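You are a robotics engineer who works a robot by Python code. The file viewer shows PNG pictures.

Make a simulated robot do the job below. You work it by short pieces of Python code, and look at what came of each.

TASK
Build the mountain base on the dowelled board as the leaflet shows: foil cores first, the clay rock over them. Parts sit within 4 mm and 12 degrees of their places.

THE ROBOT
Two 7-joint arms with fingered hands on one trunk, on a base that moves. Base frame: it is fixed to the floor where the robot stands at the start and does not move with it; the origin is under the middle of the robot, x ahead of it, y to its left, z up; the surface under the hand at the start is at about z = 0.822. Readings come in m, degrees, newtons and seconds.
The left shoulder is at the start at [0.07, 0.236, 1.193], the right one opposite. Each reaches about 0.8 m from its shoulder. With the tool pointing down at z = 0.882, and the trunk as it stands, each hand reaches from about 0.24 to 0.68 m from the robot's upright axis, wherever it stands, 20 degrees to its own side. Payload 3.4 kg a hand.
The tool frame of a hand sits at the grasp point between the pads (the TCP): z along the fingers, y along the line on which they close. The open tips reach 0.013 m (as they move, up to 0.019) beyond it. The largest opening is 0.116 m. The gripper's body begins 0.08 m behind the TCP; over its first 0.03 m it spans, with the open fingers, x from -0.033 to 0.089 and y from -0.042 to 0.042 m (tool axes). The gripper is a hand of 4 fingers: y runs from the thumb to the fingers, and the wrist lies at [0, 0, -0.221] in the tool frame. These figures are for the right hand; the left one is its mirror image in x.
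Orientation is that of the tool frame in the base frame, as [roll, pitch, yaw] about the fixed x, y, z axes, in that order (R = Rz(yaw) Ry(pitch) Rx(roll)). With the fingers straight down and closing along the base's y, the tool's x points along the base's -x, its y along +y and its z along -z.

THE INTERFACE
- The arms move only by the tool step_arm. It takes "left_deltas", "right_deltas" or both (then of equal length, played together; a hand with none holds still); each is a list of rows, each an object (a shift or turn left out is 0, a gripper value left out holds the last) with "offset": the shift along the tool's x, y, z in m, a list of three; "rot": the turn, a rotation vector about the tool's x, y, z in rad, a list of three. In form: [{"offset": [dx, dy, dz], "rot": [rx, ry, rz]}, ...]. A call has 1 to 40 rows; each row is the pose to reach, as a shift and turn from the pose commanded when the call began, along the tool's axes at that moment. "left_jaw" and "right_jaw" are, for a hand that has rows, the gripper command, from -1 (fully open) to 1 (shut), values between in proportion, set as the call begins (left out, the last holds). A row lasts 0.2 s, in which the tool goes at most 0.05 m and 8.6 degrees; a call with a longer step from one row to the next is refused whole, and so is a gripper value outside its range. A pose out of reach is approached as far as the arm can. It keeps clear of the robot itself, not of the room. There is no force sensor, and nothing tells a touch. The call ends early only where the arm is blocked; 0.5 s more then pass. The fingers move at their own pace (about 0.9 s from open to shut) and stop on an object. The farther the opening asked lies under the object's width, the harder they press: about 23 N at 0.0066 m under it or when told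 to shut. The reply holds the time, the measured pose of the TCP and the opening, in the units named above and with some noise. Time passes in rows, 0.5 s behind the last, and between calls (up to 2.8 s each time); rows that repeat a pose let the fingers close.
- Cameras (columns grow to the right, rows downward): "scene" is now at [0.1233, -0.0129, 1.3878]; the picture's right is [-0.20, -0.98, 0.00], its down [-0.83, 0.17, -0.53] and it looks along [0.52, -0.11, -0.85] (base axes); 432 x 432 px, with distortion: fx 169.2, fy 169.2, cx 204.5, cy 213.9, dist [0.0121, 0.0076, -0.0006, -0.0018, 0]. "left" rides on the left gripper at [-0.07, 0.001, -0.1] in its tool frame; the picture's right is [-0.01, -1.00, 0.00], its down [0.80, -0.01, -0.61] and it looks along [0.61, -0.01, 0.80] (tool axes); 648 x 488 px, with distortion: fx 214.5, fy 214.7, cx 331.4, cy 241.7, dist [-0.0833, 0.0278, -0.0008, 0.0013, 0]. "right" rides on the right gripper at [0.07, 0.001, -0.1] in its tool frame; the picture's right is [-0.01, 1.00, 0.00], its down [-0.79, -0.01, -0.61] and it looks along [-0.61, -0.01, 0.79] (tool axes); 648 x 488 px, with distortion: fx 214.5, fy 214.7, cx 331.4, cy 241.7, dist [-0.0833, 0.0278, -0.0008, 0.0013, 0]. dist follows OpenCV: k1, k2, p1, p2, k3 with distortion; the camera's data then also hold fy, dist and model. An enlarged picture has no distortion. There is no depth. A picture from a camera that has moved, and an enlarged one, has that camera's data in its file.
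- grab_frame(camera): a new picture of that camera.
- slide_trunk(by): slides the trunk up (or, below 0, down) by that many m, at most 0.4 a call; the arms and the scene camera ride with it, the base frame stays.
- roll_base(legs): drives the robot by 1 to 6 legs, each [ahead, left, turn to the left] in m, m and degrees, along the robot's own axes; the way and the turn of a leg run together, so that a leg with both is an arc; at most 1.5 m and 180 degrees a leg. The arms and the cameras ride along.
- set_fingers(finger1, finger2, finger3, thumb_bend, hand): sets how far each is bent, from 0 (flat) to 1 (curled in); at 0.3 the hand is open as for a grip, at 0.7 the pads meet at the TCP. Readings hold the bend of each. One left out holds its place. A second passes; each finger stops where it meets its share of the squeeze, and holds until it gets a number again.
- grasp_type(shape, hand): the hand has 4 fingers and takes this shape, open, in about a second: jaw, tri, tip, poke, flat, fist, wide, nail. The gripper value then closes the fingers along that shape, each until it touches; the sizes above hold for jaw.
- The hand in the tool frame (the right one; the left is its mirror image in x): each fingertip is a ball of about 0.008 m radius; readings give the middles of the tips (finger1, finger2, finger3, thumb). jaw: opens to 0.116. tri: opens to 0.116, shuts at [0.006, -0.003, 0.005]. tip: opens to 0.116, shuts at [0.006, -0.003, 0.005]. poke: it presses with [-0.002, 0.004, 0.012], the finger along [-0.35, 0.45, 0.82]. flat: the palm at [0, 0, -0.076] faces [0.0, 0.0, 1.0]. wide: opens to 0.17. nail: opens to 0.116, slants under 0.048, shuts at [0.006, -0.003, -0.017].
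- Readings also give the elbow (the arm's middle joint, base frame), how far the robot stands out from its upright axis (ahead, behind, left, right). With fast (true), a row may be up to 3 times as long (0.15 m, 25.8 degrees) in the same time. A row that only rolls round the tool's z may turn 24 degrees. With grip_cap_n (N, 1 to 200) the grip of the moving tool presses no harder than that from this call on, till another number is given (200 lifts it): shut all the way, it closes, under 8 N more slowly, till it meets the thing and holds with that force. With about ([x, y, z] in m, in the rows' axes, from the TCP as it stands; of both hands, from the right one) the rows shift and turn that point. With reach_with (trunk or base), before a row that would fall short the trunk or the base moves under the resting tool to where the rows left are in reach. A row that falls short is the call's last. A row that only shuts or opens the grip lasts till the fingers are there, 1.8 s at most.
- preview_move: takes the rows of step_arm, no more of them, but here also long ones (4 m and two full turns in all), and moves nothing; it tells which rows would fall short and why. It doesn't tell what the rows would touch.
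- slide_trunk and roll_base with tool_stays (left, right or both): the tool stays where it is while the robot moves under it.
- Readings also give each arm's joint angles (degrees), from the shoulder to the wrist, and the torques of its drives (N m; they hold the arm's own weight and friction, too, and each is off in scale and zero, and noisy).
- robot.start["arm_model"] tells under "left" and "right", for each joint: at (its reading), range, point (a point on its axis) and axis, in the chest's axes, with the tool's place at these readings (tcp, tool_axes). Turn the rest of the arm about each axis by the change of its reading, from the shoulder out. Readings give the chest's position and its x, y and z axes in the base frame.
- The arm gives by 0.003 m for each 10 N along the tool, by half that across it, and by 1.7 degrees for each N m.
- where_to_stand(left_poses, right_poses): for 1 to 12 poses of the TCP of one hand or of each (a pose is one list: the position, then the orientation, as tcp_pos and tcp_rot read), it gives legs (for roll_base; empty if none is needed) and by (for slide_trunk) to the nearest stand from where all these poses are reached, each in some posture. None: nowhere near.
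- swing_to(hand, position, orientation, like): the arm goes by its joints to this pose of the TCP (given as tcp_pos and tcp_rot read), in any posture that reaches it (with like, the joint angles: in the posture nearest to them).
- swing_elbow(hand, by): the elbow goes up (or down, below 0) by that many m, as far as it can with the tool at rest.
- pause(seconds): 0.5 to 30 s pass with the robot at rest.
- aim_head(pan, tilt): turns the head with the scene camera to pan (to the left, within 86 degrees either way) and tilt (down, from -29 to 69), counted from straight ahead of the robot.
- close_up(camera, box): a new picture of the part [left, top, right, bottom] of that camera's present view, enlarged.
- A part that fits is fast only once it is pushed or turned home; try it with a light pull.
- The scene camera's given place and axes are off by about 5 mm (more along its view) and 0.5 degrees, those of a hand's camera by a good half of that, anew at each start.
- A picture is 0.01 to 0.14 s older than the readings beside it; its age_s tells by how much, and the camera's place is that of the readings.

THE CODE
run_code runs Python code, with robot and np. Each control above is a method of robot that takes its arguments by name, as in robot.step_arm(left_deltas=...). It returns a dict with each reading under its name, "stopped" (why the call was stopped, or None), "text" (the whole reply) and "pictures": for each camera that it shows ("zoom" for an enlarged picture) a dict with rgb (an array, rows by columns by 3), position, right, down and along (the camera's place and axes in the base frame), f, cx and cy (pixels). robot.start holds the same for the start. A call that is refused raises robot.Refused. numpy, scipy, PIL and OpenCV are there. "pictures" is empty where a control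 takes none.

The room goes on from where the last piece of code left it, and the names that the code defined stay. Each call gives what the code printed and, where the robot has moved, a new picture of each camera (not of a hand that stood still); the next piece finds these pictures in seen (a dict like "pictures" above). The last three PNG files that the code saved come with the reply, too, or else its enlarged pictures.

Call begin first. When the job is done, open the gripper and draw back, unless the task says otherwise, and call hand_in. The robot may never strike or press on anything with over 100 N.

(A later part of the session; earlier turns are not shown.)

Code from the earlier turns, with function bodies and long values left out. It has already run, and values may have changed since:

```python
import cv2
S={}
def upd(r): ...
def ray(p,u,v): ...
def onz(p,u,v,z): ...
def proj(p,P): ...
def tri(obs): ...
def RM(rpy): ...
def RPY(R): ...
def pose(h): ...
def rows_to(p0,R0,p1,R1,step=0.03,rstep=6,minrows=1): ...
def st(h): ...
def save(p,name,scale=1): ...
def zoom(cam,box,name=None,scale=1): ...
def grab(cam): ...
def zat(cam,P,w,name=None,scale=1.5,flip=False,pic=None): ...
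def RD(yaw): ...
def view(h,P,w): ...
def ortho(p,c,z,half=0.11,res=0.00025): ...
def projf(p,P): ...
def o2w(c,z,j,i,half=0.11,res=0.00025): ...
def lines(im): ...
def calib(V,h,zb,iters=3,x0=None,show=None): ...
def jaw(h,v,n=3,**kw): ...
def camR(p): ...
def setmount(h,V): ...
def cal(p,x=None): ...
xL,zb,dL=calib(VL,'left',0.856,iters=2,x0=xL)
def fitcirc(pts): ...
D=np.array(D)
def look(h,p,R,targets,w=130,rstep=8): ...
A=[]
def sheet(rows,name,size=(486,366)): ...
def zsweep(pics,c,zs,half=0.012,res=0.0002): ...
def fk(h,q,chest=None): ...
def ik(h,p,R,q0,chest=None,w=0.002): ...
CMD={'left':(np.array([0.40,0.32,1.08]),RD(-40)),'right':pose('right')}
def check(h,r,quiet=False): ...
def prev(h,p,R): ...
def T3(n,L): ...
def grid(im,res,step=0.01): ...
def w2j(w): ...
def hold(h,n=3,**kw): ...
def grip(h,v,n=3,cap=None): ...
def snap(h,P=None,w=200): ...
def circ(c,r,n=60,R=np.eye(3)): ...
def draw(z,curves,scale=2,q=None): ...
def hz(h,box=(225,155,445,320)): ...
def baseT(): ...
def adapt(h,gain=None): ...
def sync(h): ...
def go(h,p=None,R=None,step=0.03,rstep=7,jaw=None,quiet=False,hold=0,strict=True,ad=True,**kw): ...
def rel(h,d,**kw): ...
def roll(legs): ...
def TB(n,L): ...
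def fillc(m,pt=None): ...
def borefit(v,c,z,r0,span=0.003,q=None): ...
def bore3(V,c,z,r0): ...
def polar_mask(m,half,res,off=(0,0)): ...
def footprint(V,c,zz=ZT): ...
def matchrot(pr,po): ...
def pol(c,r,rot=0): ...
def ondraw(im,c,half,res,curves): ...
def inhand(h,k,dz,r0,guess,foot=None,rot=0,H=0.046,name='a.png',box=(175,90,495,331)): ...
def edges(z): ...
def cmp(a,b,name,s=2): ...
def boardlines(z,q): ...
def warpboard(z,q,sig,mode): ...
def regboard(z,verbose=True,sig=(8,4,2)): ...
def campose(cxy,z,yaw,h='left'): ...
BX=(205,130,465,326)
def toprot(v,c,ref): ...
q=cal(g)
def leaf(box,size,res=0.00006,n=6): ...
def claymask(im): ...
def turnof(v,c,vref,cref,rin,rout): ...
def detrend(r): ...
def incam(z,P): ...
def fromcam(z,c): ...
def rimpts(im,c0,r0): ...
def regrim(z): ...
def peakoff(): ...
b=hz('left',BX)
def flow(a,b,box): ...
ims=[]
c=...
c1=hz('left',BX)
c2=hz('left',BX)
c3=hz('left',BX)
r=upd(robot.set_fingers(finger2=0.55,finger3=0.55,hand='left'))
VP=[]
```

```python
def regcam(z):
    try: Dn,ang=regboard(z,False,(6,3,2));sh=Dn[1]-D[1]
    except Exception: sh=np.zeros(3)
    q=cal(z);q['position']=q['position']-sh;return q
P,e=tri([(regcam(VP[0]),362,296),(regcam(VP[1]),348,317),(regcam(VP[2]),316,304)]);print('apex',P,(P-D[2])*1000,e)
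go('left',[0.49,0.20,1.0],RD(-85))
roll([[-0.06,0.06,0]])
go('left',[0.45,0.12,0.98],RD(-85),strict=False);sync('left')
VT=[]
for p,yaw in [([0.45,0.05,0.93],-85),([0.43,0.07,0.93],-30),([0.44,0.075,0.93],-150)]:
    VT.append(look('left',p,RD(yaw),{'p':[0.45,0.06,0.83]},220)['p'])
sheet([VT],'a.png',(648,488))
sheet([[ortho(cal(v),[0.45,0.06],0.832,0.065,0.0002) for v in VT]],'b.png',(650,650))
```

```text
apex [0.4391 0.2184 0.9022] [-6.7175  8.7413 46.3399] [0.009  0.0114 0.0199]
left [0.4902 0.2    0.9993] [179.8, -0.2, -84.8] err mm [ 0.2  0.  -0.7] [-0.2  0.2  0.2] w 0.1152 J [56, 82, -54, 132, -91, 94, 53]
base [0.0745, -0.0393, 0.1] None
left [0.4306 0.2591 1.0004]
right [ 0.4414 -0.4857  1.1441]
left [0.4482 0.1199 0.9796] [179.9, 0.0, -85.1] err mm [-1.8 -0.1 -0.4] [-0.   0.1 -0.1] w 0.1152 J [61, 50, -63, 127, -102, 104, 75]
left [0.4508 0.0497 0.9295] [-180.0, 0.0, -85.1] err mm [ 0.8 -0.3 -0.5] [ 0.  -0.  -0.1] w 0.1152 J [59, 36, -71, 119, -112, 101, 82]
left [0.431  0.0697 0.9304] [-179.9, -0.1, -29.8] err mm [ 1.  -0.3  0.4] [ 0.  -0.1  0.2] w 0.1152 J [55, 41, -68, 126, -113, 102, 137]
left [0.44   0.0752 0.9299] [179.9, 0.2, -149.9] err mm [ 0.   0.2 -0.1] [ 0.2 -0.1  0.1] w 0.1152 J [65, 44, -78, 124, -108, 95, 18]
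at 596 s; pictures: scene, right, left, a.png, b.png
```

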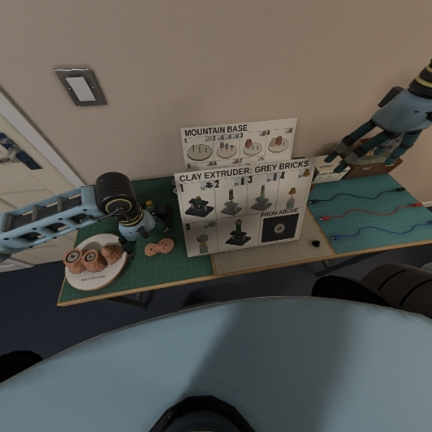

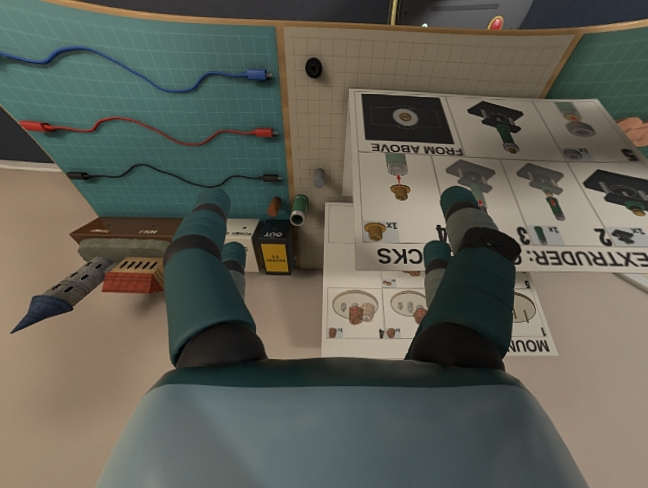

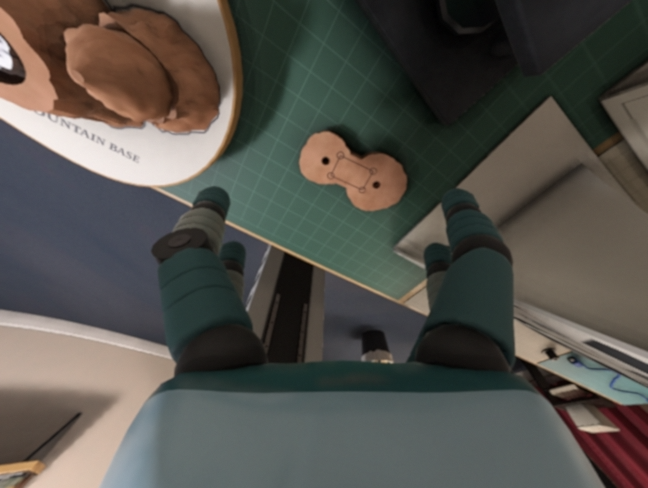

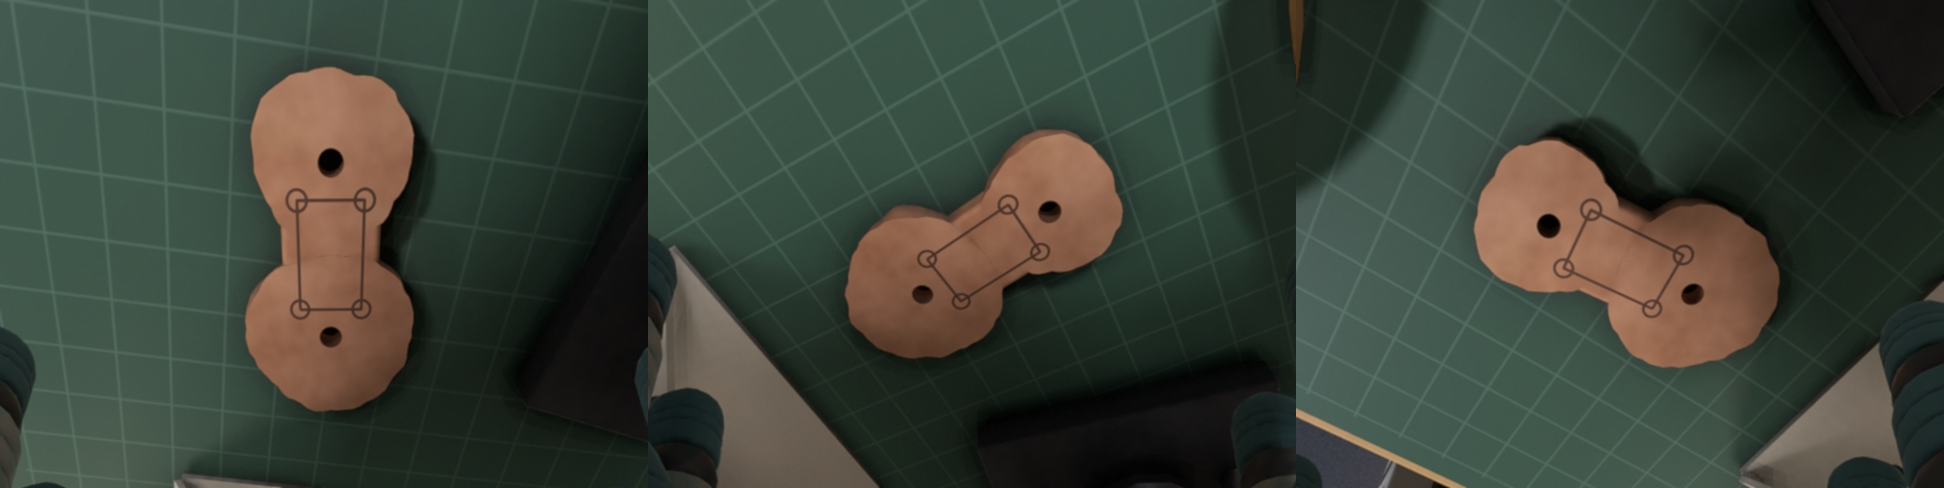

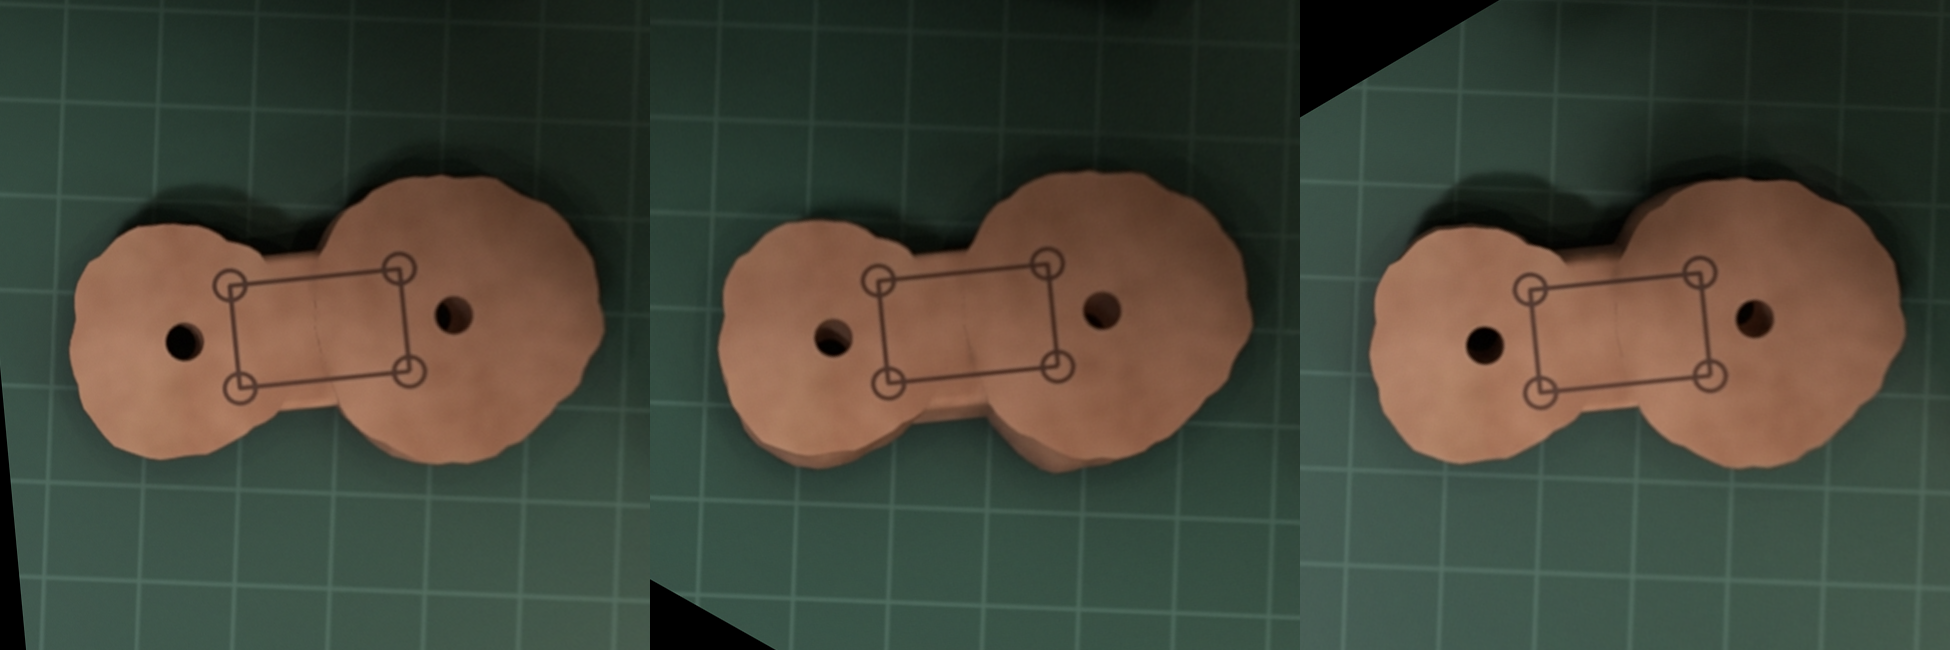

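```python
P,e=tri([(cal(VP[0]),362,296),(cal(VP[1]),348,317),(cal(VP[2]),316,304)]);print('apex',P,(P-D[2])*1000,e)
H1,e1=bore3(VT+[A[1]['plat'],A[3]['plat']],[0.4523,0.0345],0.832,0.0037);H2,e2=bore3(VT+[A[1]['plat'],A[3]['plat']],[0.4468,0.088],0.832,0.0037)
print(H1,e1,H2,e2,np.linalg.norm(H1-H2))
aP=np.degrees(np.arctan2(*(H1-H2)[1::-1]));aD=np.degrees(np.arctan2(*(D[0]-D[1])[1::-1]));print(aP,aD)
Hm=(H1+H2)/2;RPl=RD(aP)
go('left',[Hm[0],Hm[1],0.92],RPl,jaw=w2j(0.068))
go('left',[Hm[0],Hm[1],0.86],RPl,step=0.012)
go('left',[Hm[0],Hm[1],0.839],RPl,step=0.005,hold=1)
def shift(a,b,box):
    l,t,r_,bt=box;f=lambda z:cv2.GaussianBlur(z['rgb'][t:bt,l:r_].mean(2).astype(np.float32),(0,0),1.5)
    W=np.eye(2,3,dtype=np.float32);cc,W=cv2.findTransformECC(f(a),f(b),W,cv2.MOTION_TRANSLATION,(3,60,1e-6),None,1);return W[:,2].round(2)
p0=hz('left',BX);save(p0,'a.png',1.5)
for i in range(4):
    rel('left',[0,0,-0.001],step=0.001,hold=1,quiet=True);p1=hz('left',BX)
    print(round(CMD['left'][0][2],4),S['left_tcp_pos'][2],shift(p0,p1,(280,200,370,330)),S['left_joint torques'][:4]);p0=p1
```

```text
apex [0.4458 0.2102 0.9182] [ 0.0021  0.5909 62.3472] [0.0001 0.0004 0.0005]
   [0.452  0.0343] 7.5 0.02
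   [0.453  0.0346] 7.5 0.03
   [0.4513 0.0341] 7.5 0.03
   [0.4529 0.034 ] 7.5 0.04
   [0.4526 0.0346] 7.4 0.01
   [0.4467 0.0881] 7.5 0.03
   [0.4475 0.0884] 7.5 0.02
   [0.4459 0.0881] 7.4 0.02
   [0.4474 0.0876] 7.5 0.03
   [0.4472 0.0884] 7.5 0.03
[0.452  0.035  0.8335] [0.0001 0.0004 0.0004 0.0005 0.0006] [0.4467 0.0883 0.8333] [0.     0.0004 0.0004 0.0007 0.0006] 0.05362844234313799
-84.30866538600664 77.0129937881409
left [0.4494 0.0623 0.9201] [-180.0, 0.3, -84.3] err mm [0.1 0.7 0.1] [0.3 0.  0. ] w 0.0685 J [61, 40, -74, 120, -111, 98, 82]
left [0.4503 0.0629 0.8598] [-180.0, 0.3, -84.3] err mm [ 1.   1.3 -0.2] [0.3 0.  0. ] w 0.0685 J [56, 39, -79, 116, -119, 91, 79]
left [0.4503 0.0612 0.8397] [-180.0, 0.3, -84.3] err mm [ 1.  -0.4  0.7] [0.3 0.  0. ] w 0.0685 J [54, 38, -81, 113, -121, 89, 79]
0.8381 0.8386 [4.1  5.26] [8.93, 0.17, 5.15, 2.67]
0.8371 0.8369 [-4.55  3.51] [9.19, -0.34, 5.17, 2.55]
0.8361 0.8368 [0.12 0.4 ] [9.52, 0.32, 5.32, 2.81]
0.8351 0.8358 [3.19 3.92] [8.6, -0.36, 4.96, 3.08]
at 605 s; pictures: scene, left, a.png
```

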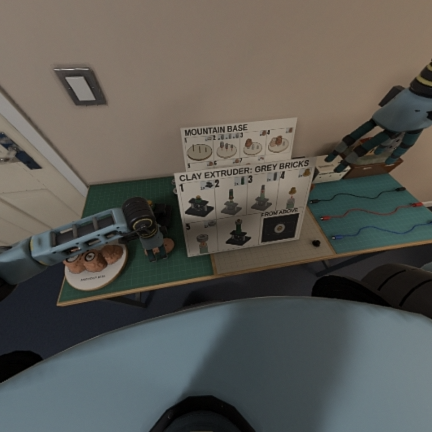

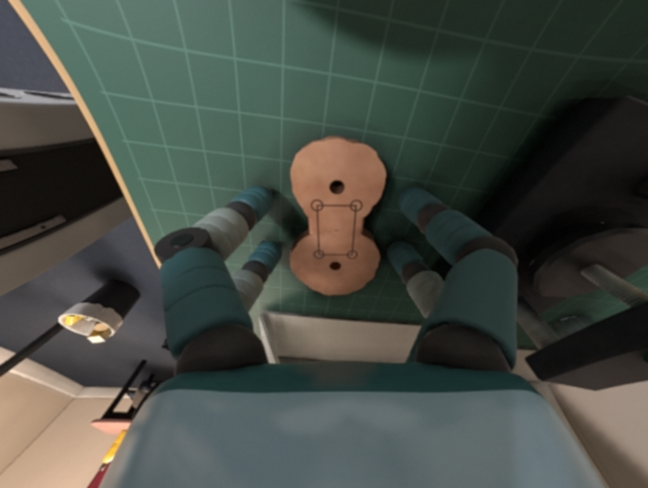

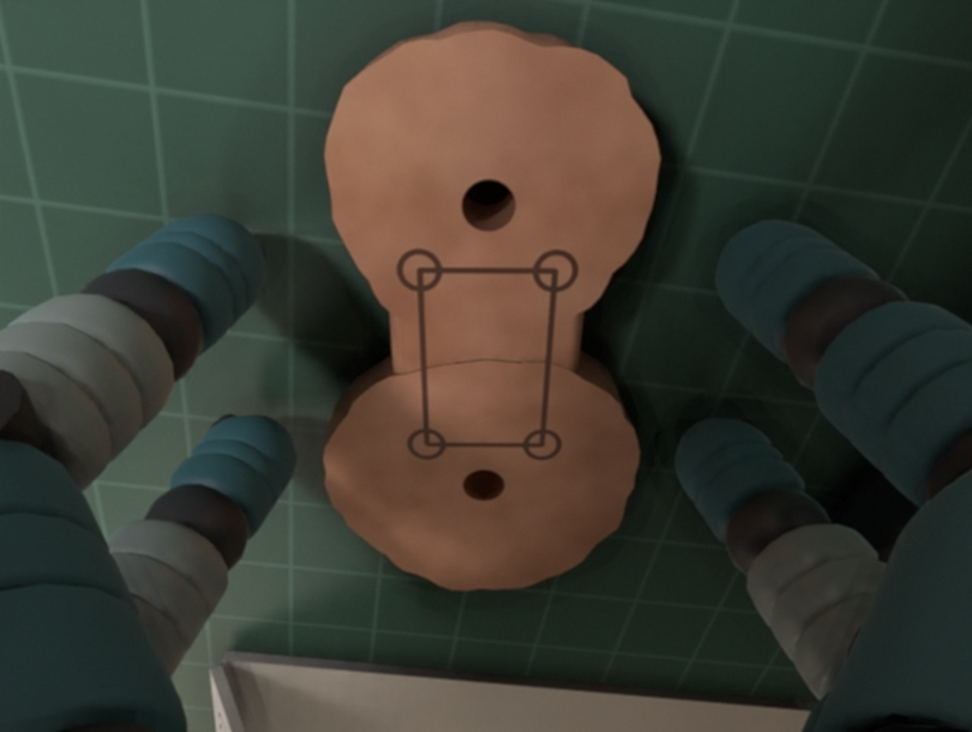

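```python
rel('left',[0,0,0.03],step=0.008)
go('left',[0.45,0.08,0.99],RD(-85))
go('left',[0.42,0.43,1.04],RD(-90))
def sideR(a,e,h='right'):
    a,e=np.radians([a,e]);z=np.array([np.cos(e)*np.cos(a),np.cos(e)*np.sin(a),-np.sin(e)]);x=np.array([np.sin(e)*np.cos(a),np.sin(e)*np.sin(a),np.cos(e)])*(-1 if h=='right' else 1)
    return np.array([x,np.cross(z,x),z]).T
go('right',[0.43,-0.15,1.13],RD(235),strict=False);sync('right')
go('right',[0.40,0.06,1.02],RD(245))
Rv=sideR(62,40);pv=np.array([D[2][0]-0.085*np.cos(np.radians(62)),D[2][1]-0.085*np.sin(np.radians(62)),0.895])
prev('right',pv+[0,0,0.08],Rv);print(pv, pv+Rv@[0.07,0,-0.1], pv+Rv@[0,0,-0.221])
```

```text
left [0.4503 0.0618 0.8651] [180.0, -0.2, -84.3] err mm [0.8 0.2 0. ] [-0.2 -0.   0. ] w 0.0685 J [56, 39, -79, 116, -118, 91, 79]
left [0.4498 0.0805 0.9907] [-179.7, -0.4, -85.1] err mm [-0.2  0.5  0.7] [-0.4 -0.3 -0.1] w 0.0686 J [70, 44, -70, 124, -100, 102, 82]
left [0.42   0.4314 1.0395] [-180.0, -0.3, -89.9] err mm [ 0.   1.4 -0.5] [-0.3 -0.   0.1] w 0.0686 J [64, 103, -59, 114, -82, 92, 12]
right [ 0.4277 -0.1467  1.1302] [-179.8, 0.1, -124.7] err mm [-2.3  3.3  0.2] [-0.  -0.2  0.3] w 0.1158 J [121, 42, -95, 121, -63, 92, 113]
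!! None ["right joints allow a turn about the tool's z of: [90.0, -290.0]"]
right [0.4001 0.0606 1.0193] [179.9, 0.0, -115.1] err mm [ 0.1  0.6 -0.7] [ 0.   0.1 -0.1] w 0.1158 J [109, -1, -100, 99, -72, 77, 122]
every row is in reach
[0.4059 0.1346 0.895 ] [0.3488 0.0272 0.9057] [ 0.3264 -0.0149  1.0371]
at 616 s; pictures: scene, right, left
```

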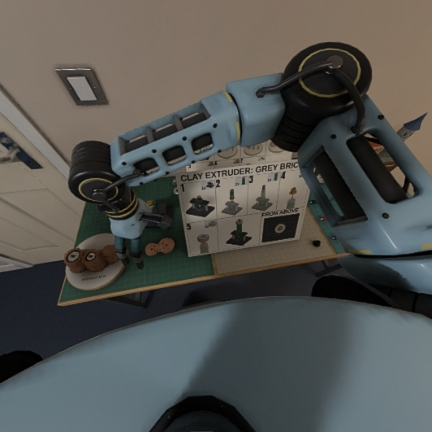

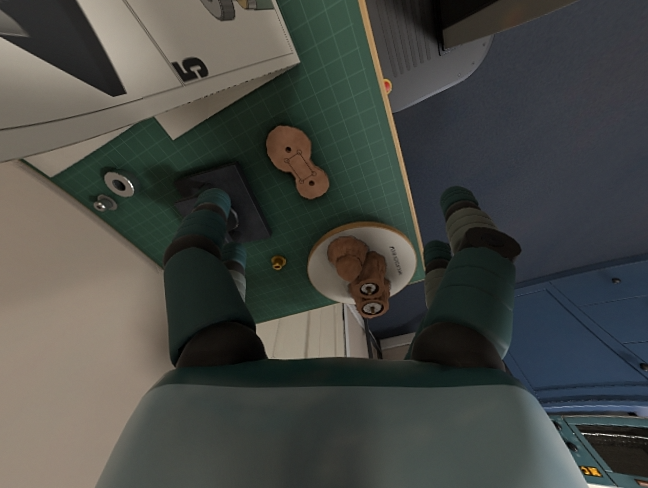

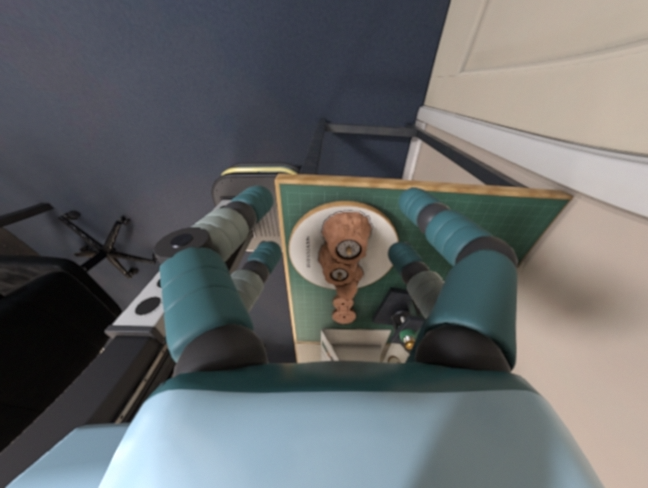

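```python
go('right',pv+[0,0,0.08],Rv,rstep=6)
go('right',pv+[0,0,0.02],Rv,step=0.015)
go('right',pv+[0,0,-0.008],Rv,step=0.01,hold=1)
zv=snap('right',D[2]+[0,0.01,0.035],130);save(zv,'a.png',2)
q=cal(zv);print(q['position'])
save(draw(zv,[circ(D[2]+[0,0,h],0.019,24) for h in (0.027,0.031)]+[circ(D[2]+[0,0,0.0594],0.002,8),circ(D[2]+[0,0,0.0623],0.002,8)],2),'b.png')
```

```text
right [0.4075 0.1335 0.9756] [179.9, 49.9, -118.0] err mm [ 1.6 -1.1  0.6] [-0.1  0.1  0.1] w 0.1158 J [87, 10, -107, 122, -151, 52, 165]
right [0.4074 0.1334 0.9159] [179.9, 50.0, -118.0] err mm [ 1.5 -1.2  0.9] [0.  0.1 0.1] w 0.1158 J [72, 12, -107, 117, -162, 52, 158]
right [0.4067 0.1347 0.901 ] [179.9, 50.0, -118.0] err mm [ 0.8  0.1 14. ] [0.  0.1 0.1] w 0.1158 J [65, 13, -104, 115, -164, 52, 152]
!! None ['right hand out of reach, approached as far as the arm can: row 2 (row 2: joint 5 at its end (1 is at the shoulder); short by 0.004 m and 0.0 degrees)', "right joints allow a turn about the tool's z of: [40.0, -330.0]"]
Traceback (most recent call last):
  File "code95", line 4, in <module>
    go('right',pv+[0,0,-0.008],Rv,step=0.01,hold=1)
    ~~^^^^^^^^^^^^^^^^^^^^^^^^^^^^^^^^^^^^^^^^^^^^^
  File "code40", line 18, in go
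    if not ok and strict: raise RuntimeError('move off')
                          ^^^^^^^^^^^^^^^^^^^^^^^^^^^^^^
RuntimeError: move off
at 622 s; pictures: scene, right
```

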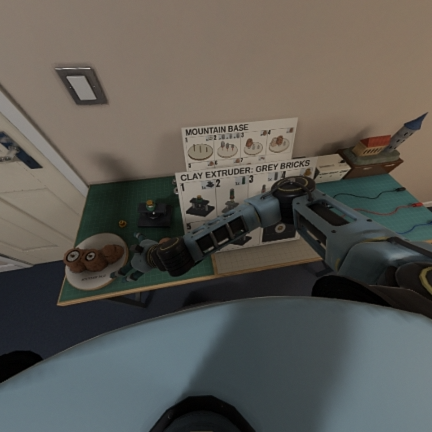

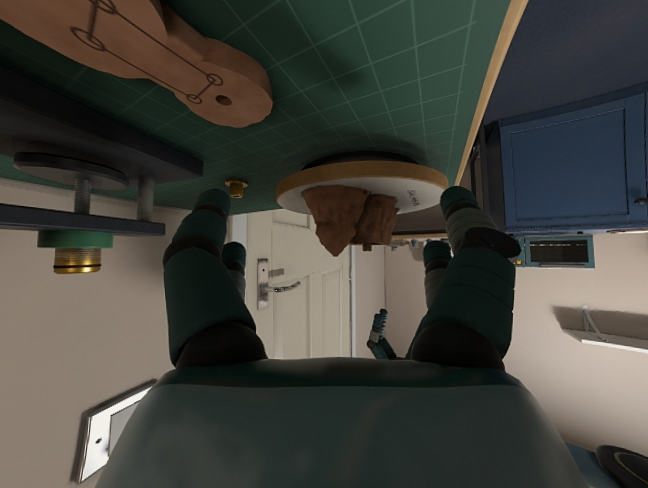

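```python
sync('right')
def avgzoom(h,box,n=5,gain=2.0):
    L=[hz(h,box) for i in range(n)];z=L[0];z['rgb']=np.clip(np.mean([l['rgb'] for l in L],0)*gain,0,255).astype(np.uint8);return z
zv=avgzoom('right',(290,178,410,268));save(cv2.resize(zv['rgb'],None,fx=2,fy=2,interpolation=cv2.INTER_CUBIC)[::-1,::-1],'a.png')
q=cal(zv);print(q['position'])
save(draw(zv,[circ(D[2]+[0,0,h],0.019,24) for h in (0.027,0.031)]+[circ(D[2]+[0,0,0.0594],0.002,8),circ(D[2]+[0,0,0.0623],0.002,8),circ(D[1]+[0,0,0.055],0.002,8),circ(D[1]+[0,0,0.046],0.024,24)],2)[::-1,::-1],'b.png')
```

```text
[0.3501 0.0263 0.9119]
at 622 s; pictures: a.png, b.png
```

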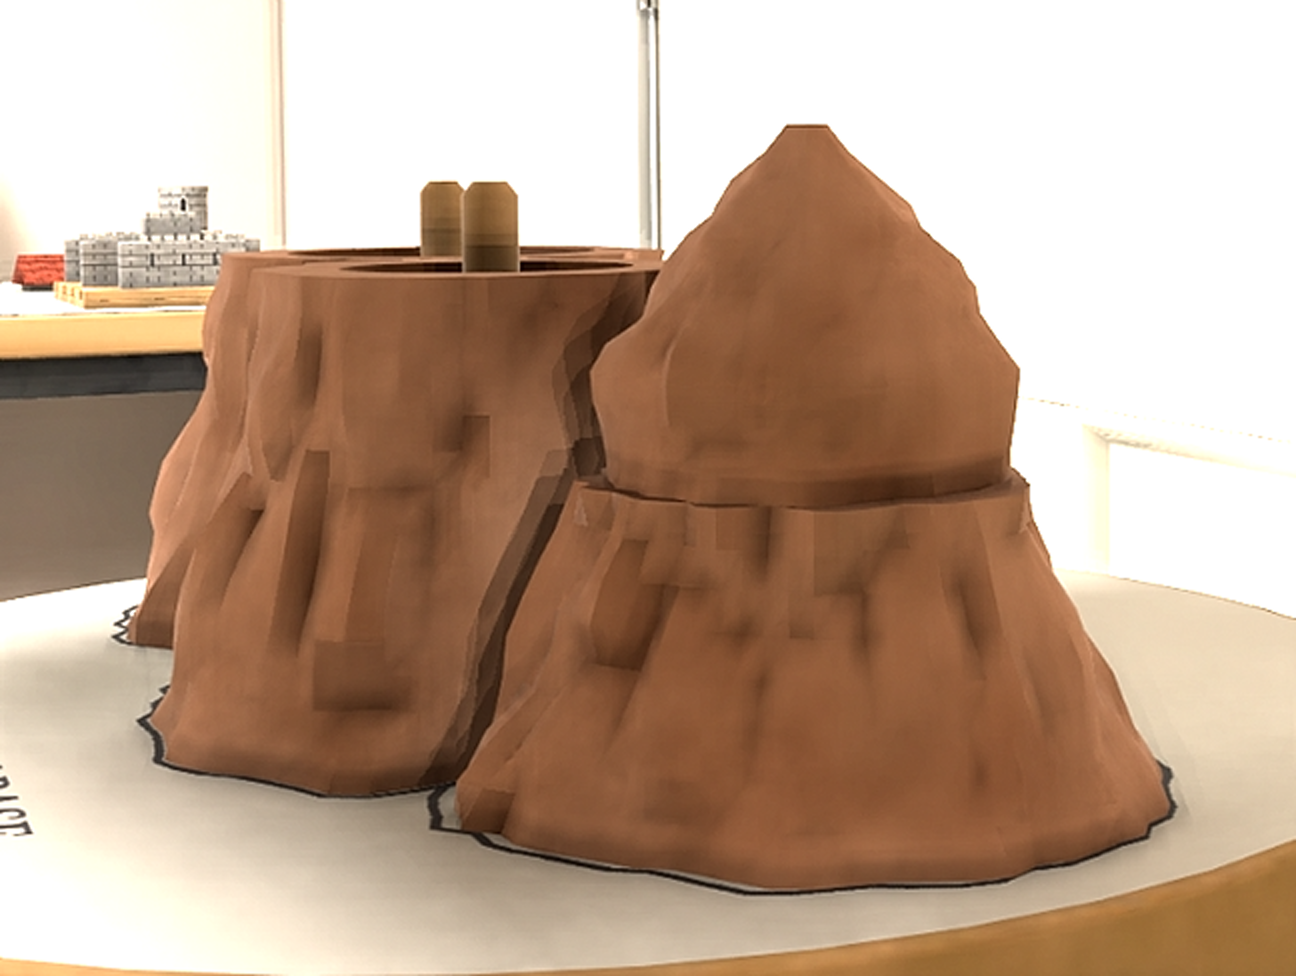

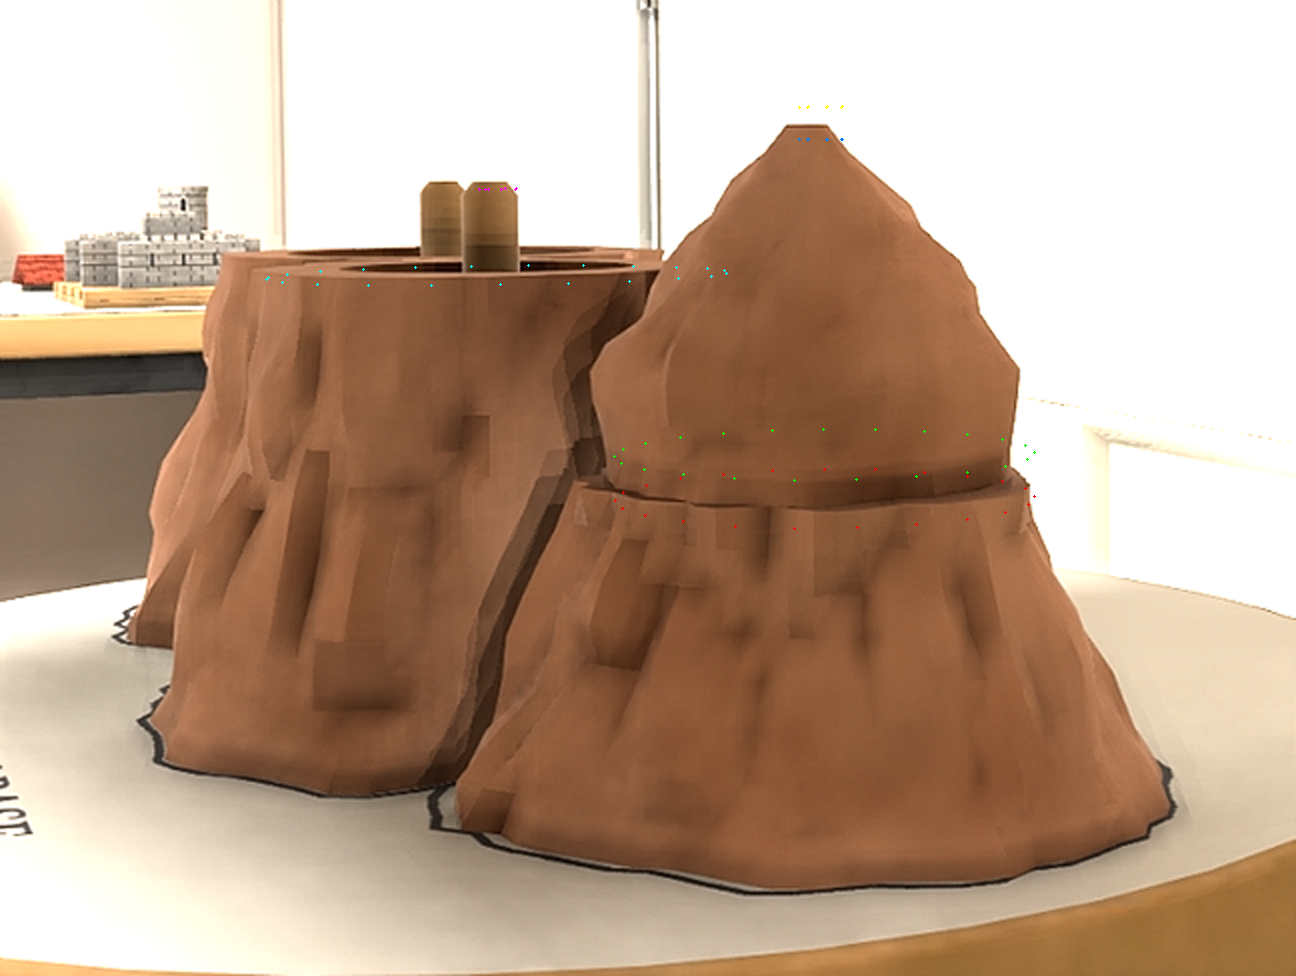

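```python
go('right',CMD['right'][0]+[0,0,0.08],step=0.02,strict=False);sync('right')
go('right',[0.40,0.04,1.04],RD(245),rstep=6)
go('right',[0.42,-0.20,1.12],RD(235),strict=False);sync('right')
go('right',[0.42,-0.42,1.11],RD(215),strict=False);sync('right')
go('left',[0.45,0.10,0.99],RD(-85))
go('left',[Hm[0],Hm[1],0.92],RPl,step=0.02)
go('left',[Hm[0],Hm[1],0.86],RPl,step=0.012)
go('left',[Hm[0],Hm[1],0.845],RPl,step=0.005)
go('left',[Hm[0],Hm[1],0.836],RPl,step=0.002,hold=1);zP0=hz('left',BX)
hs=[borefit(zP0,H,0.8333,0.00375,0.002) for H in (H1,H2)];print(hs)
print([zP0['cmd'][1].T@(np.array([*h[0],0.8333])-CMD['left'][0])*1000 for h in hs],S['left_fingertips'])
save(zP0,'a.png',1.5)
```

```text
right [0.4083 0.1336 0.9809] [179.9, 49.8, -118.1] err mm [ 1.6 -1.1 -0.1] [-0.2  0.1 -0.1] w 0.1158 J [69, 14, -94, 123, -152, 61, 147]
right [0.3991 0.0403 1.0398] [179.8, 0.1, -114.9] err mm [-0.9  0.3 -0.2] [0.2 0.1 0.1] w 0.1158 J [88, 3, -81, 103, -90, 99, 125]
right [ 0.4194 -0.1995  1.1213] [-179.6, -0.2, -125.2] err mm [-0.6  0.5  1.3] [-0.4 -0.2 -0.2] w 0.1158 J [98, 53, -73, 128, -71, 106, 113]
right [ 0.4197 -0.4211  1.1064] [179.7, -0.1, -145.0] err mm [-0.3 -1.1 -3.6] [ 0.2  0.3 -0. ] w 0.1158 J [91, 92, -69, 122, -78, 108, 87]
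left [0.449  0.0999 0.989 ] [179.9, -0.2, -85.2] err mm [-1.  -0.1 -1. ] [-0.2  0.1 -0.2] w 0.0686 J [69, 48, -69, 126, -99, 102, 79]
left [0.4498 0.062  0.9208] [-179.9, -0.1, -84.2] err mm [0.5 0.4 0.8] [-0.1 -0.1  0.1] w 0.0686 J [63, 40, -77, 120, -110, 96, 82]
left [0.4508 0.0631 0.8595] [179.9, 0.1, -84.3] err mm [ 1.5  1.5 -0.5] [0.1 0.1 0. ] w 0.0686 J [58, 39, -82, 116, -118, 89, 80]
left [0.4496 0.0621 0.8451] [-180.0, 0.0, -84.2] err mm [0.3 0.5 0.1] [ 0.  -0.   0.1] w 0.0686 J [56, 39, -82, 114, -119, 88, 80]
left [0.4494 0.0604 0.8373] [-180.0, 0.0, -84.3] err mm [ 0.1 -1.2  1.3] [ 0. -0.  0.] w 0.0686 J [56, 39, -83, 113, -120, 87, 79]
[(array([0.452 , 0.0325]), np.float64(0.003794046841248576), np.float64(2.6996118484030032e-05)), (array([0.4467, 0.0867]), np.float64(0.003851633646248905), np.float64(1.827884536863671e-05))]
[array([29.0981,  0.2245,  2.856 ]), array([-25.3191,   0.1853,   2.856 ])] [[-0.0191, 0.0422, 0.005], [0.0185, 0.042, 0.0049], [0.0193, -0.0419, 0.0051], [-0.0181, -0.042, 0.0053]]
at 641 s; pictures: scene, right, left, a.png
```

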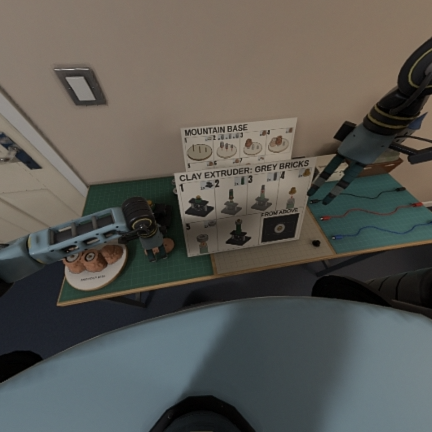

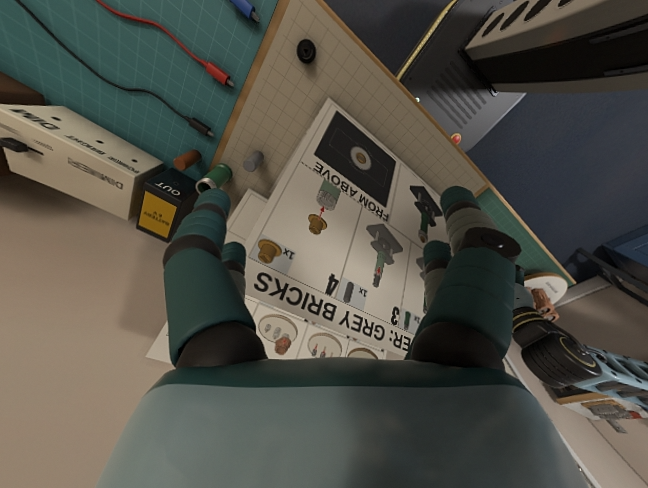

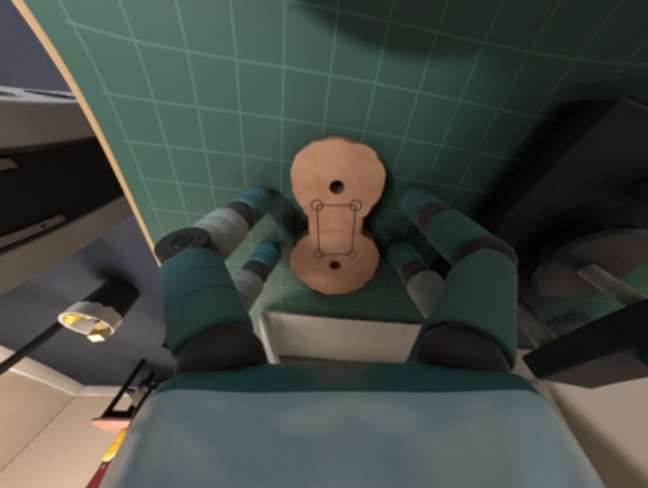

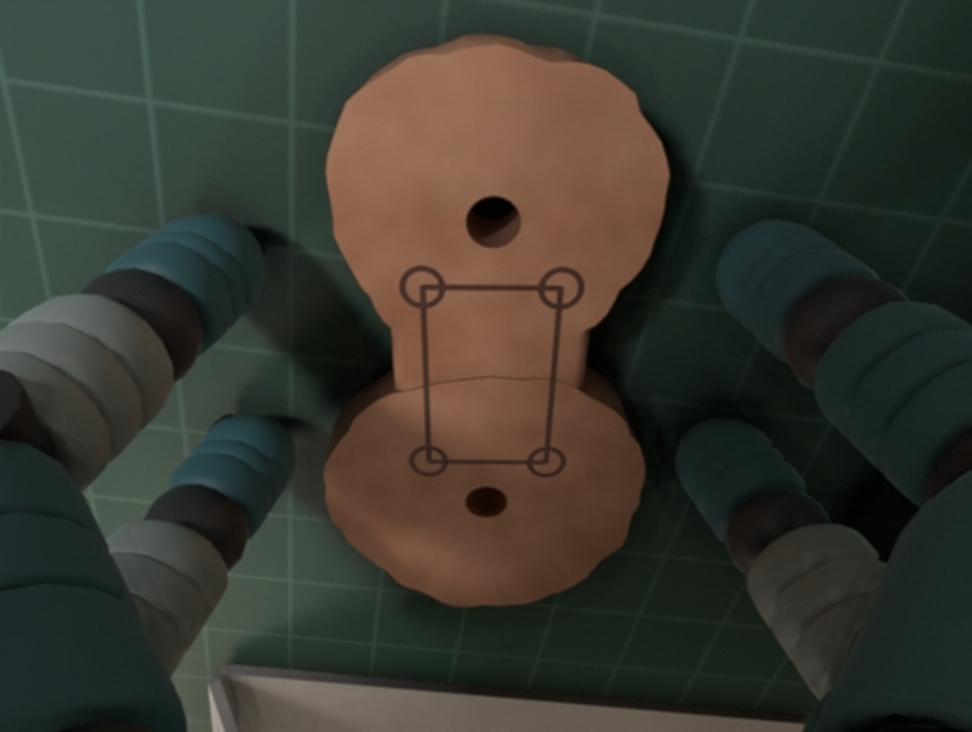

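```python
r=grip('left',w2j(0.057),3,cap=7)
r=grip('left',1,12,cap=7);zP1=hz('left',BX)
r=grip('left',1,3,cap=10)
rel('left',[0,0,0.006],step=0.002,hold=2);zP2=hz('left',BX)
hold('left',12);zP3=hz('left',BX);print(S['left_fingertips'])
sheet([[zP1,zP2,zP3]],'a.png',(648,488));cmp(zP0,zP3,'b.png',1.5)
```

```text
w 0.0569 bend [0.5, 0.5, 0.5, 0.5] tips [[-18.8, 35.4, 4.6], [19.0, 36.8, 4.6], [18.6, -37.1, 4.1], [-17.2, -36.1, 4.3]]
w 0.0419 bend [0.57, 0.52, 0.52, 0.57] tips [[-18.9, 27.0, 6.3], [19.2, 33.9, 4.5], [18.7, -34.0, 3.5], [-17.5, -26.0, 4.8]]
w 0.0424 bend [0.57, 0.53, 0.52, 0.57] tips [[-19.7, 27.5, 4.1], [19.7, 33.2, 3.7], [18.7, -34.0, 3.5], [-17.8, -25.6, 3.9]]
left [0.4496 0.0605 0.8415] [-180.0, 0.0, -84.2] err mm [ 0.2 -1.  -0.7] [ 0.  -0.   0.1] w 0.0424 J [56, 39, -83, 114, -120, 87, 80]
[[-0.0197, 0.0275, 0.0041], [0.0197, 0.0332, 0.0037], [0.0187, -0.034, 0.0035], [-0.0178, -0.0256, 0.0039]]
at 649 s; pictures: scene, left, a.png, b.png
```

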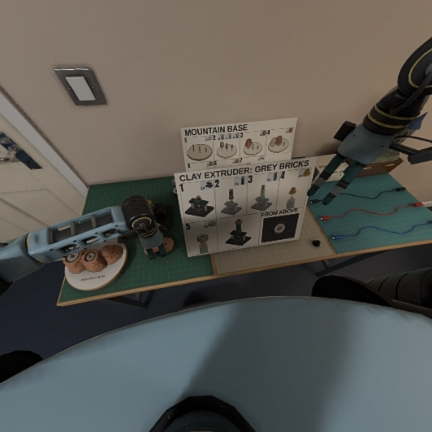

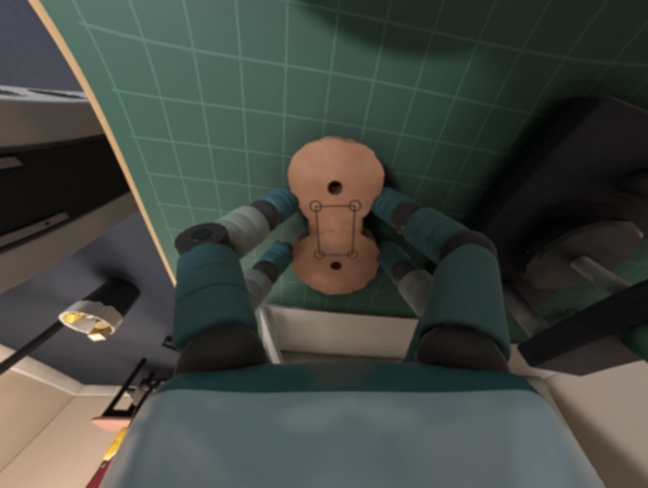

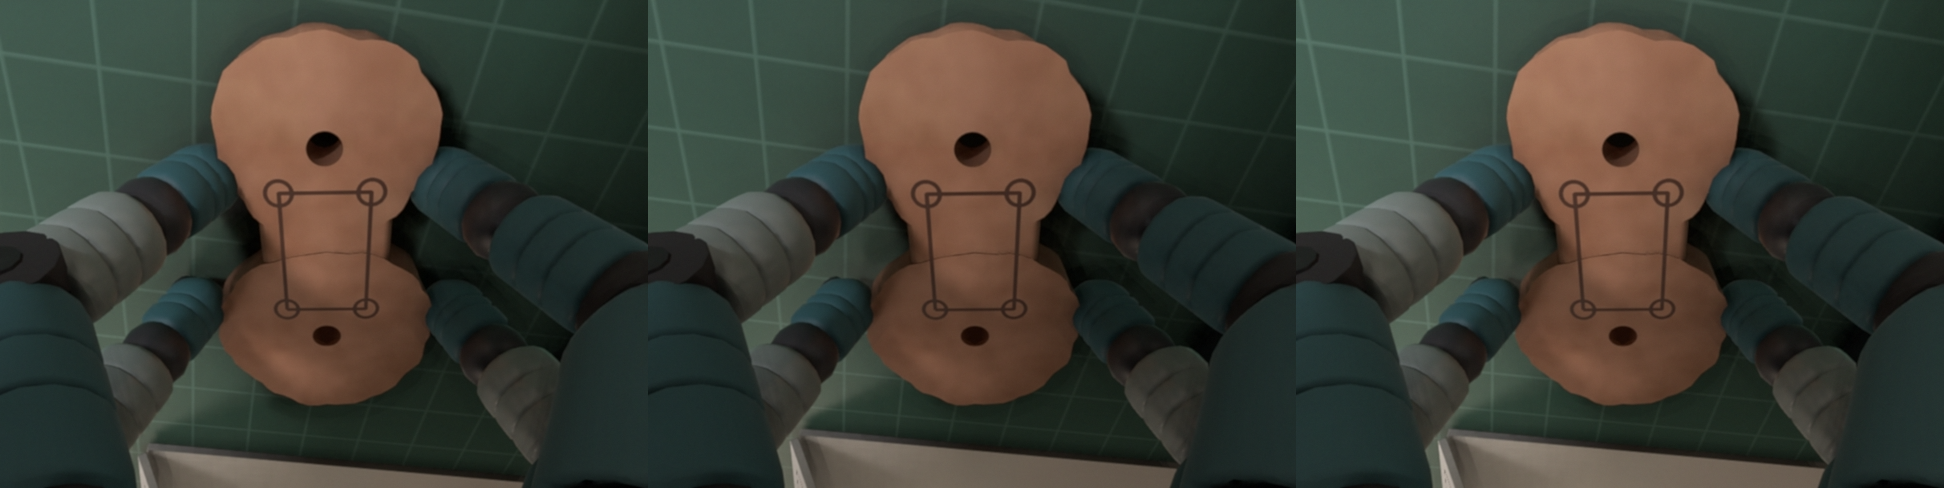

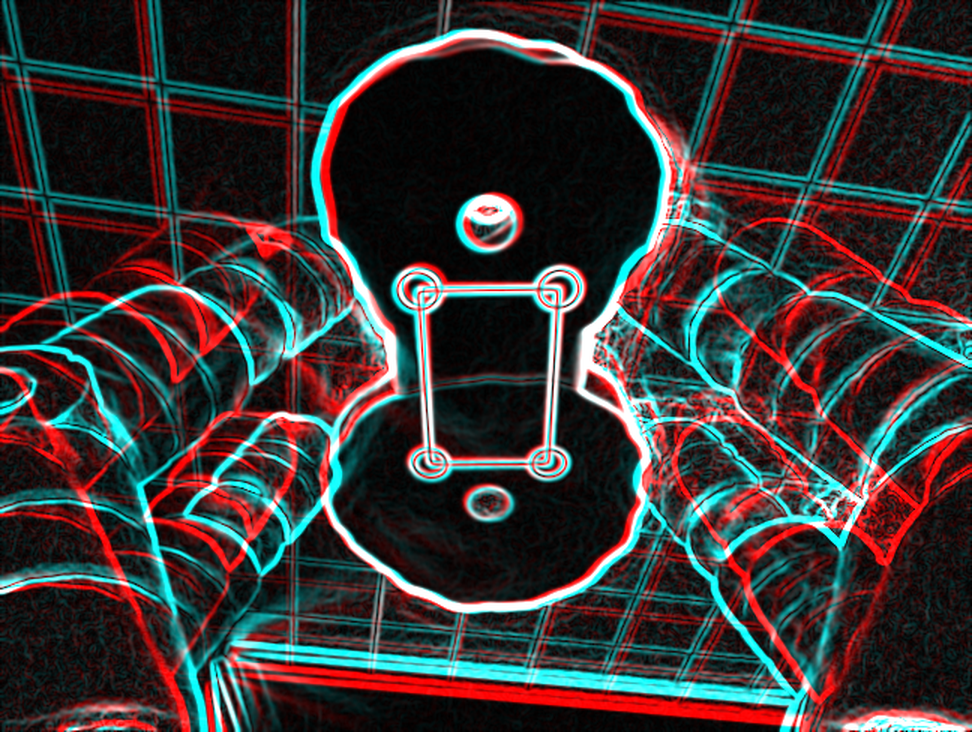

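```python
zq0=hz('left',BX)
rel('left',[0,0,0.03],step=0.006)
zq1=hz('left',BX)
print(S['left_width'],S['left_bend'])
rel('left',[0,0,0.078],step=0.012)
zq2=hz('left',BX)
print(S['left_width'],S['left_bend'],S['left_joint angles'])
sheet([[zq0['rgb'],zq1['rgb']],[zq2['rgb'],zq2['rgb']]],'a.png',(700,528)) if False else None
from PIL import Image
Image.fromarray(np.hstack([zq0['rgb'],zq2['rgb']])).save('a.png')
print(zq2['rgb'].shape)
```

```text
left [0.449  0.0612 0.8717] [-180.0, 0.0, -84.3] err mm [-0.4 -0.3 -0.5] [ 0. -0.  0.] w 0.0424 J [58, 40, -80, 117, -116, 91, 81]
0.0424 [0.57, 0.53, 0.52, 0.57]
left [0.4483 0.0606 0.9496] [-180.0, 0.0, -84.3] err mm [-1.1 -0.9 -0.6] [ 0. -0.  0.] w 0.0424 J [66, 40, -74, 122, -106, 99, 84]
0.0424 [0.57, 0.53, 0.52, 0.57] [65.7, 39.8, -74.4, 121.6, -106.2, 99.1, 83.7]
(488, 648, 3)
at 653 s; pictures: scene, left, a.png
```

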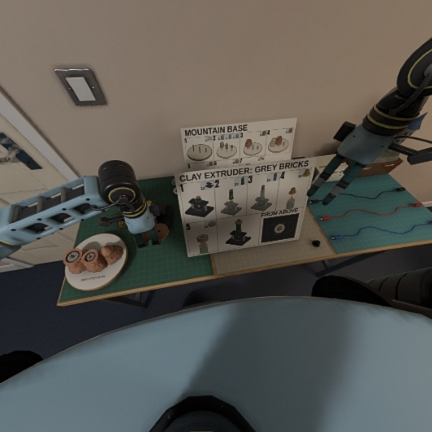

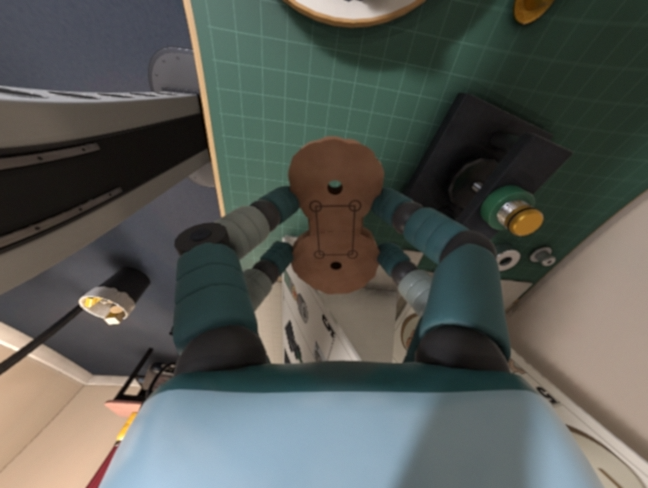

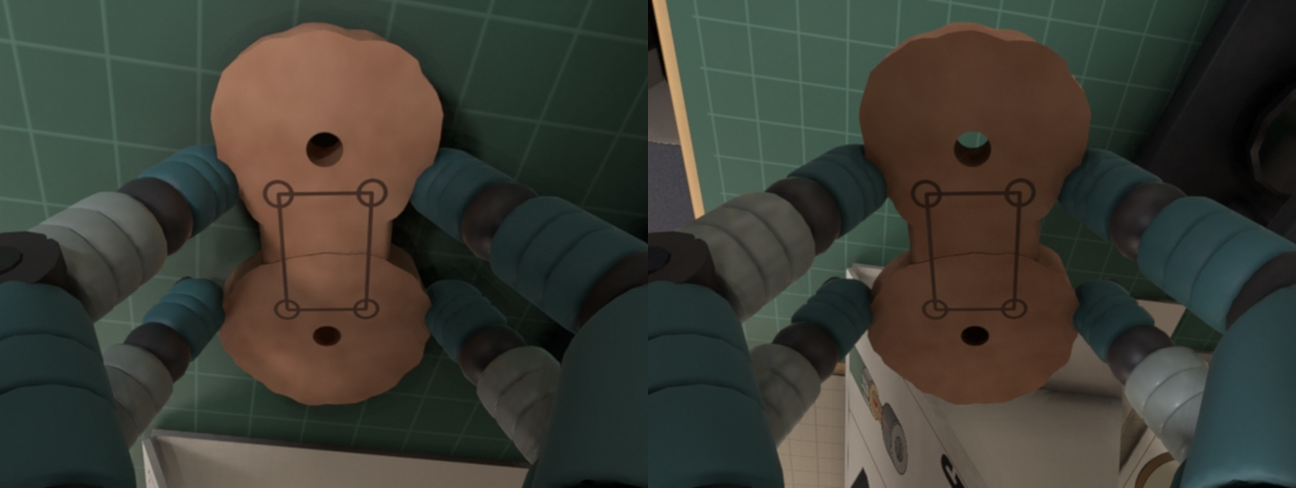

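```python
def holes(z,zt=0.0013,verbose=True,px=((326,336),(324,149))):
    q=cal(z);zz=z['tcp'][2]-zt;out=[]
    for u,v in px:
        c0=onz(q,u,v,zz);c,r,e=borefit(z,c0,zz,0.00375,span=0.0015,q=q)
        out.append(np.r_[c,zz])
        if verbose: print(' hole',np.round(c,4),'r',round(r*1000,2),'e',np.round(np.std(e)*1000,2) if np.ndim(e) else round(e*1000,2),'tool',(z['R'].T@(np.r_[c,zz]-z['tcp'])*1000).round(1))
    out=np.array(out);d=out[0]-out[1]
    if verbose: print(' spacing',round(np.linalg.norm(d)*1000,2),'dir',round(np.degrees(np.arctan2(d[1],d[0])),2))
    return out
for z in (zq0,zq1,zq2):
    H=holes(z)
Image.fromarray(draw(zq2,[circ(H[0],0.00375,24),circ(H[1],0.00375,24)])).save('a.png')
prev('left',(0.44,0.2,0.97),RD(-84.3))
prev('left',(0.44,0.2,0.97),RD(-180))
```

```text
hole [0.4522 0.0344] r 3.72 e 0.04 tool [26.3 -0.   1.3]
 hole [0.4454 0.0872] r 3.81 e 0.02 tool [-26.9   1.5   1.3]
 spacing 53.23 dir -82.62
 hole [0.4524 0.0349] r 3.71 e 0.05 tool [26.5 -0.7  1.3]
 hole [0.4455 0.0877] r 3.83 e 0.02 tool [-26.7   0.9   1.3]
 spacing 53.19 dir -82.58
 hole [0.452  0.0349] r 3.67 e 0.04 tool [26.  -1.1  1.3]
 hole [0.4451 0.0874] r 3.79 e 0.05 tool [-27.    0.5   1.3]
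 spacing 53.0 dir -82.57
every row is in reach
every row is in reach
at 653 s; pictures: scene, a.png
```

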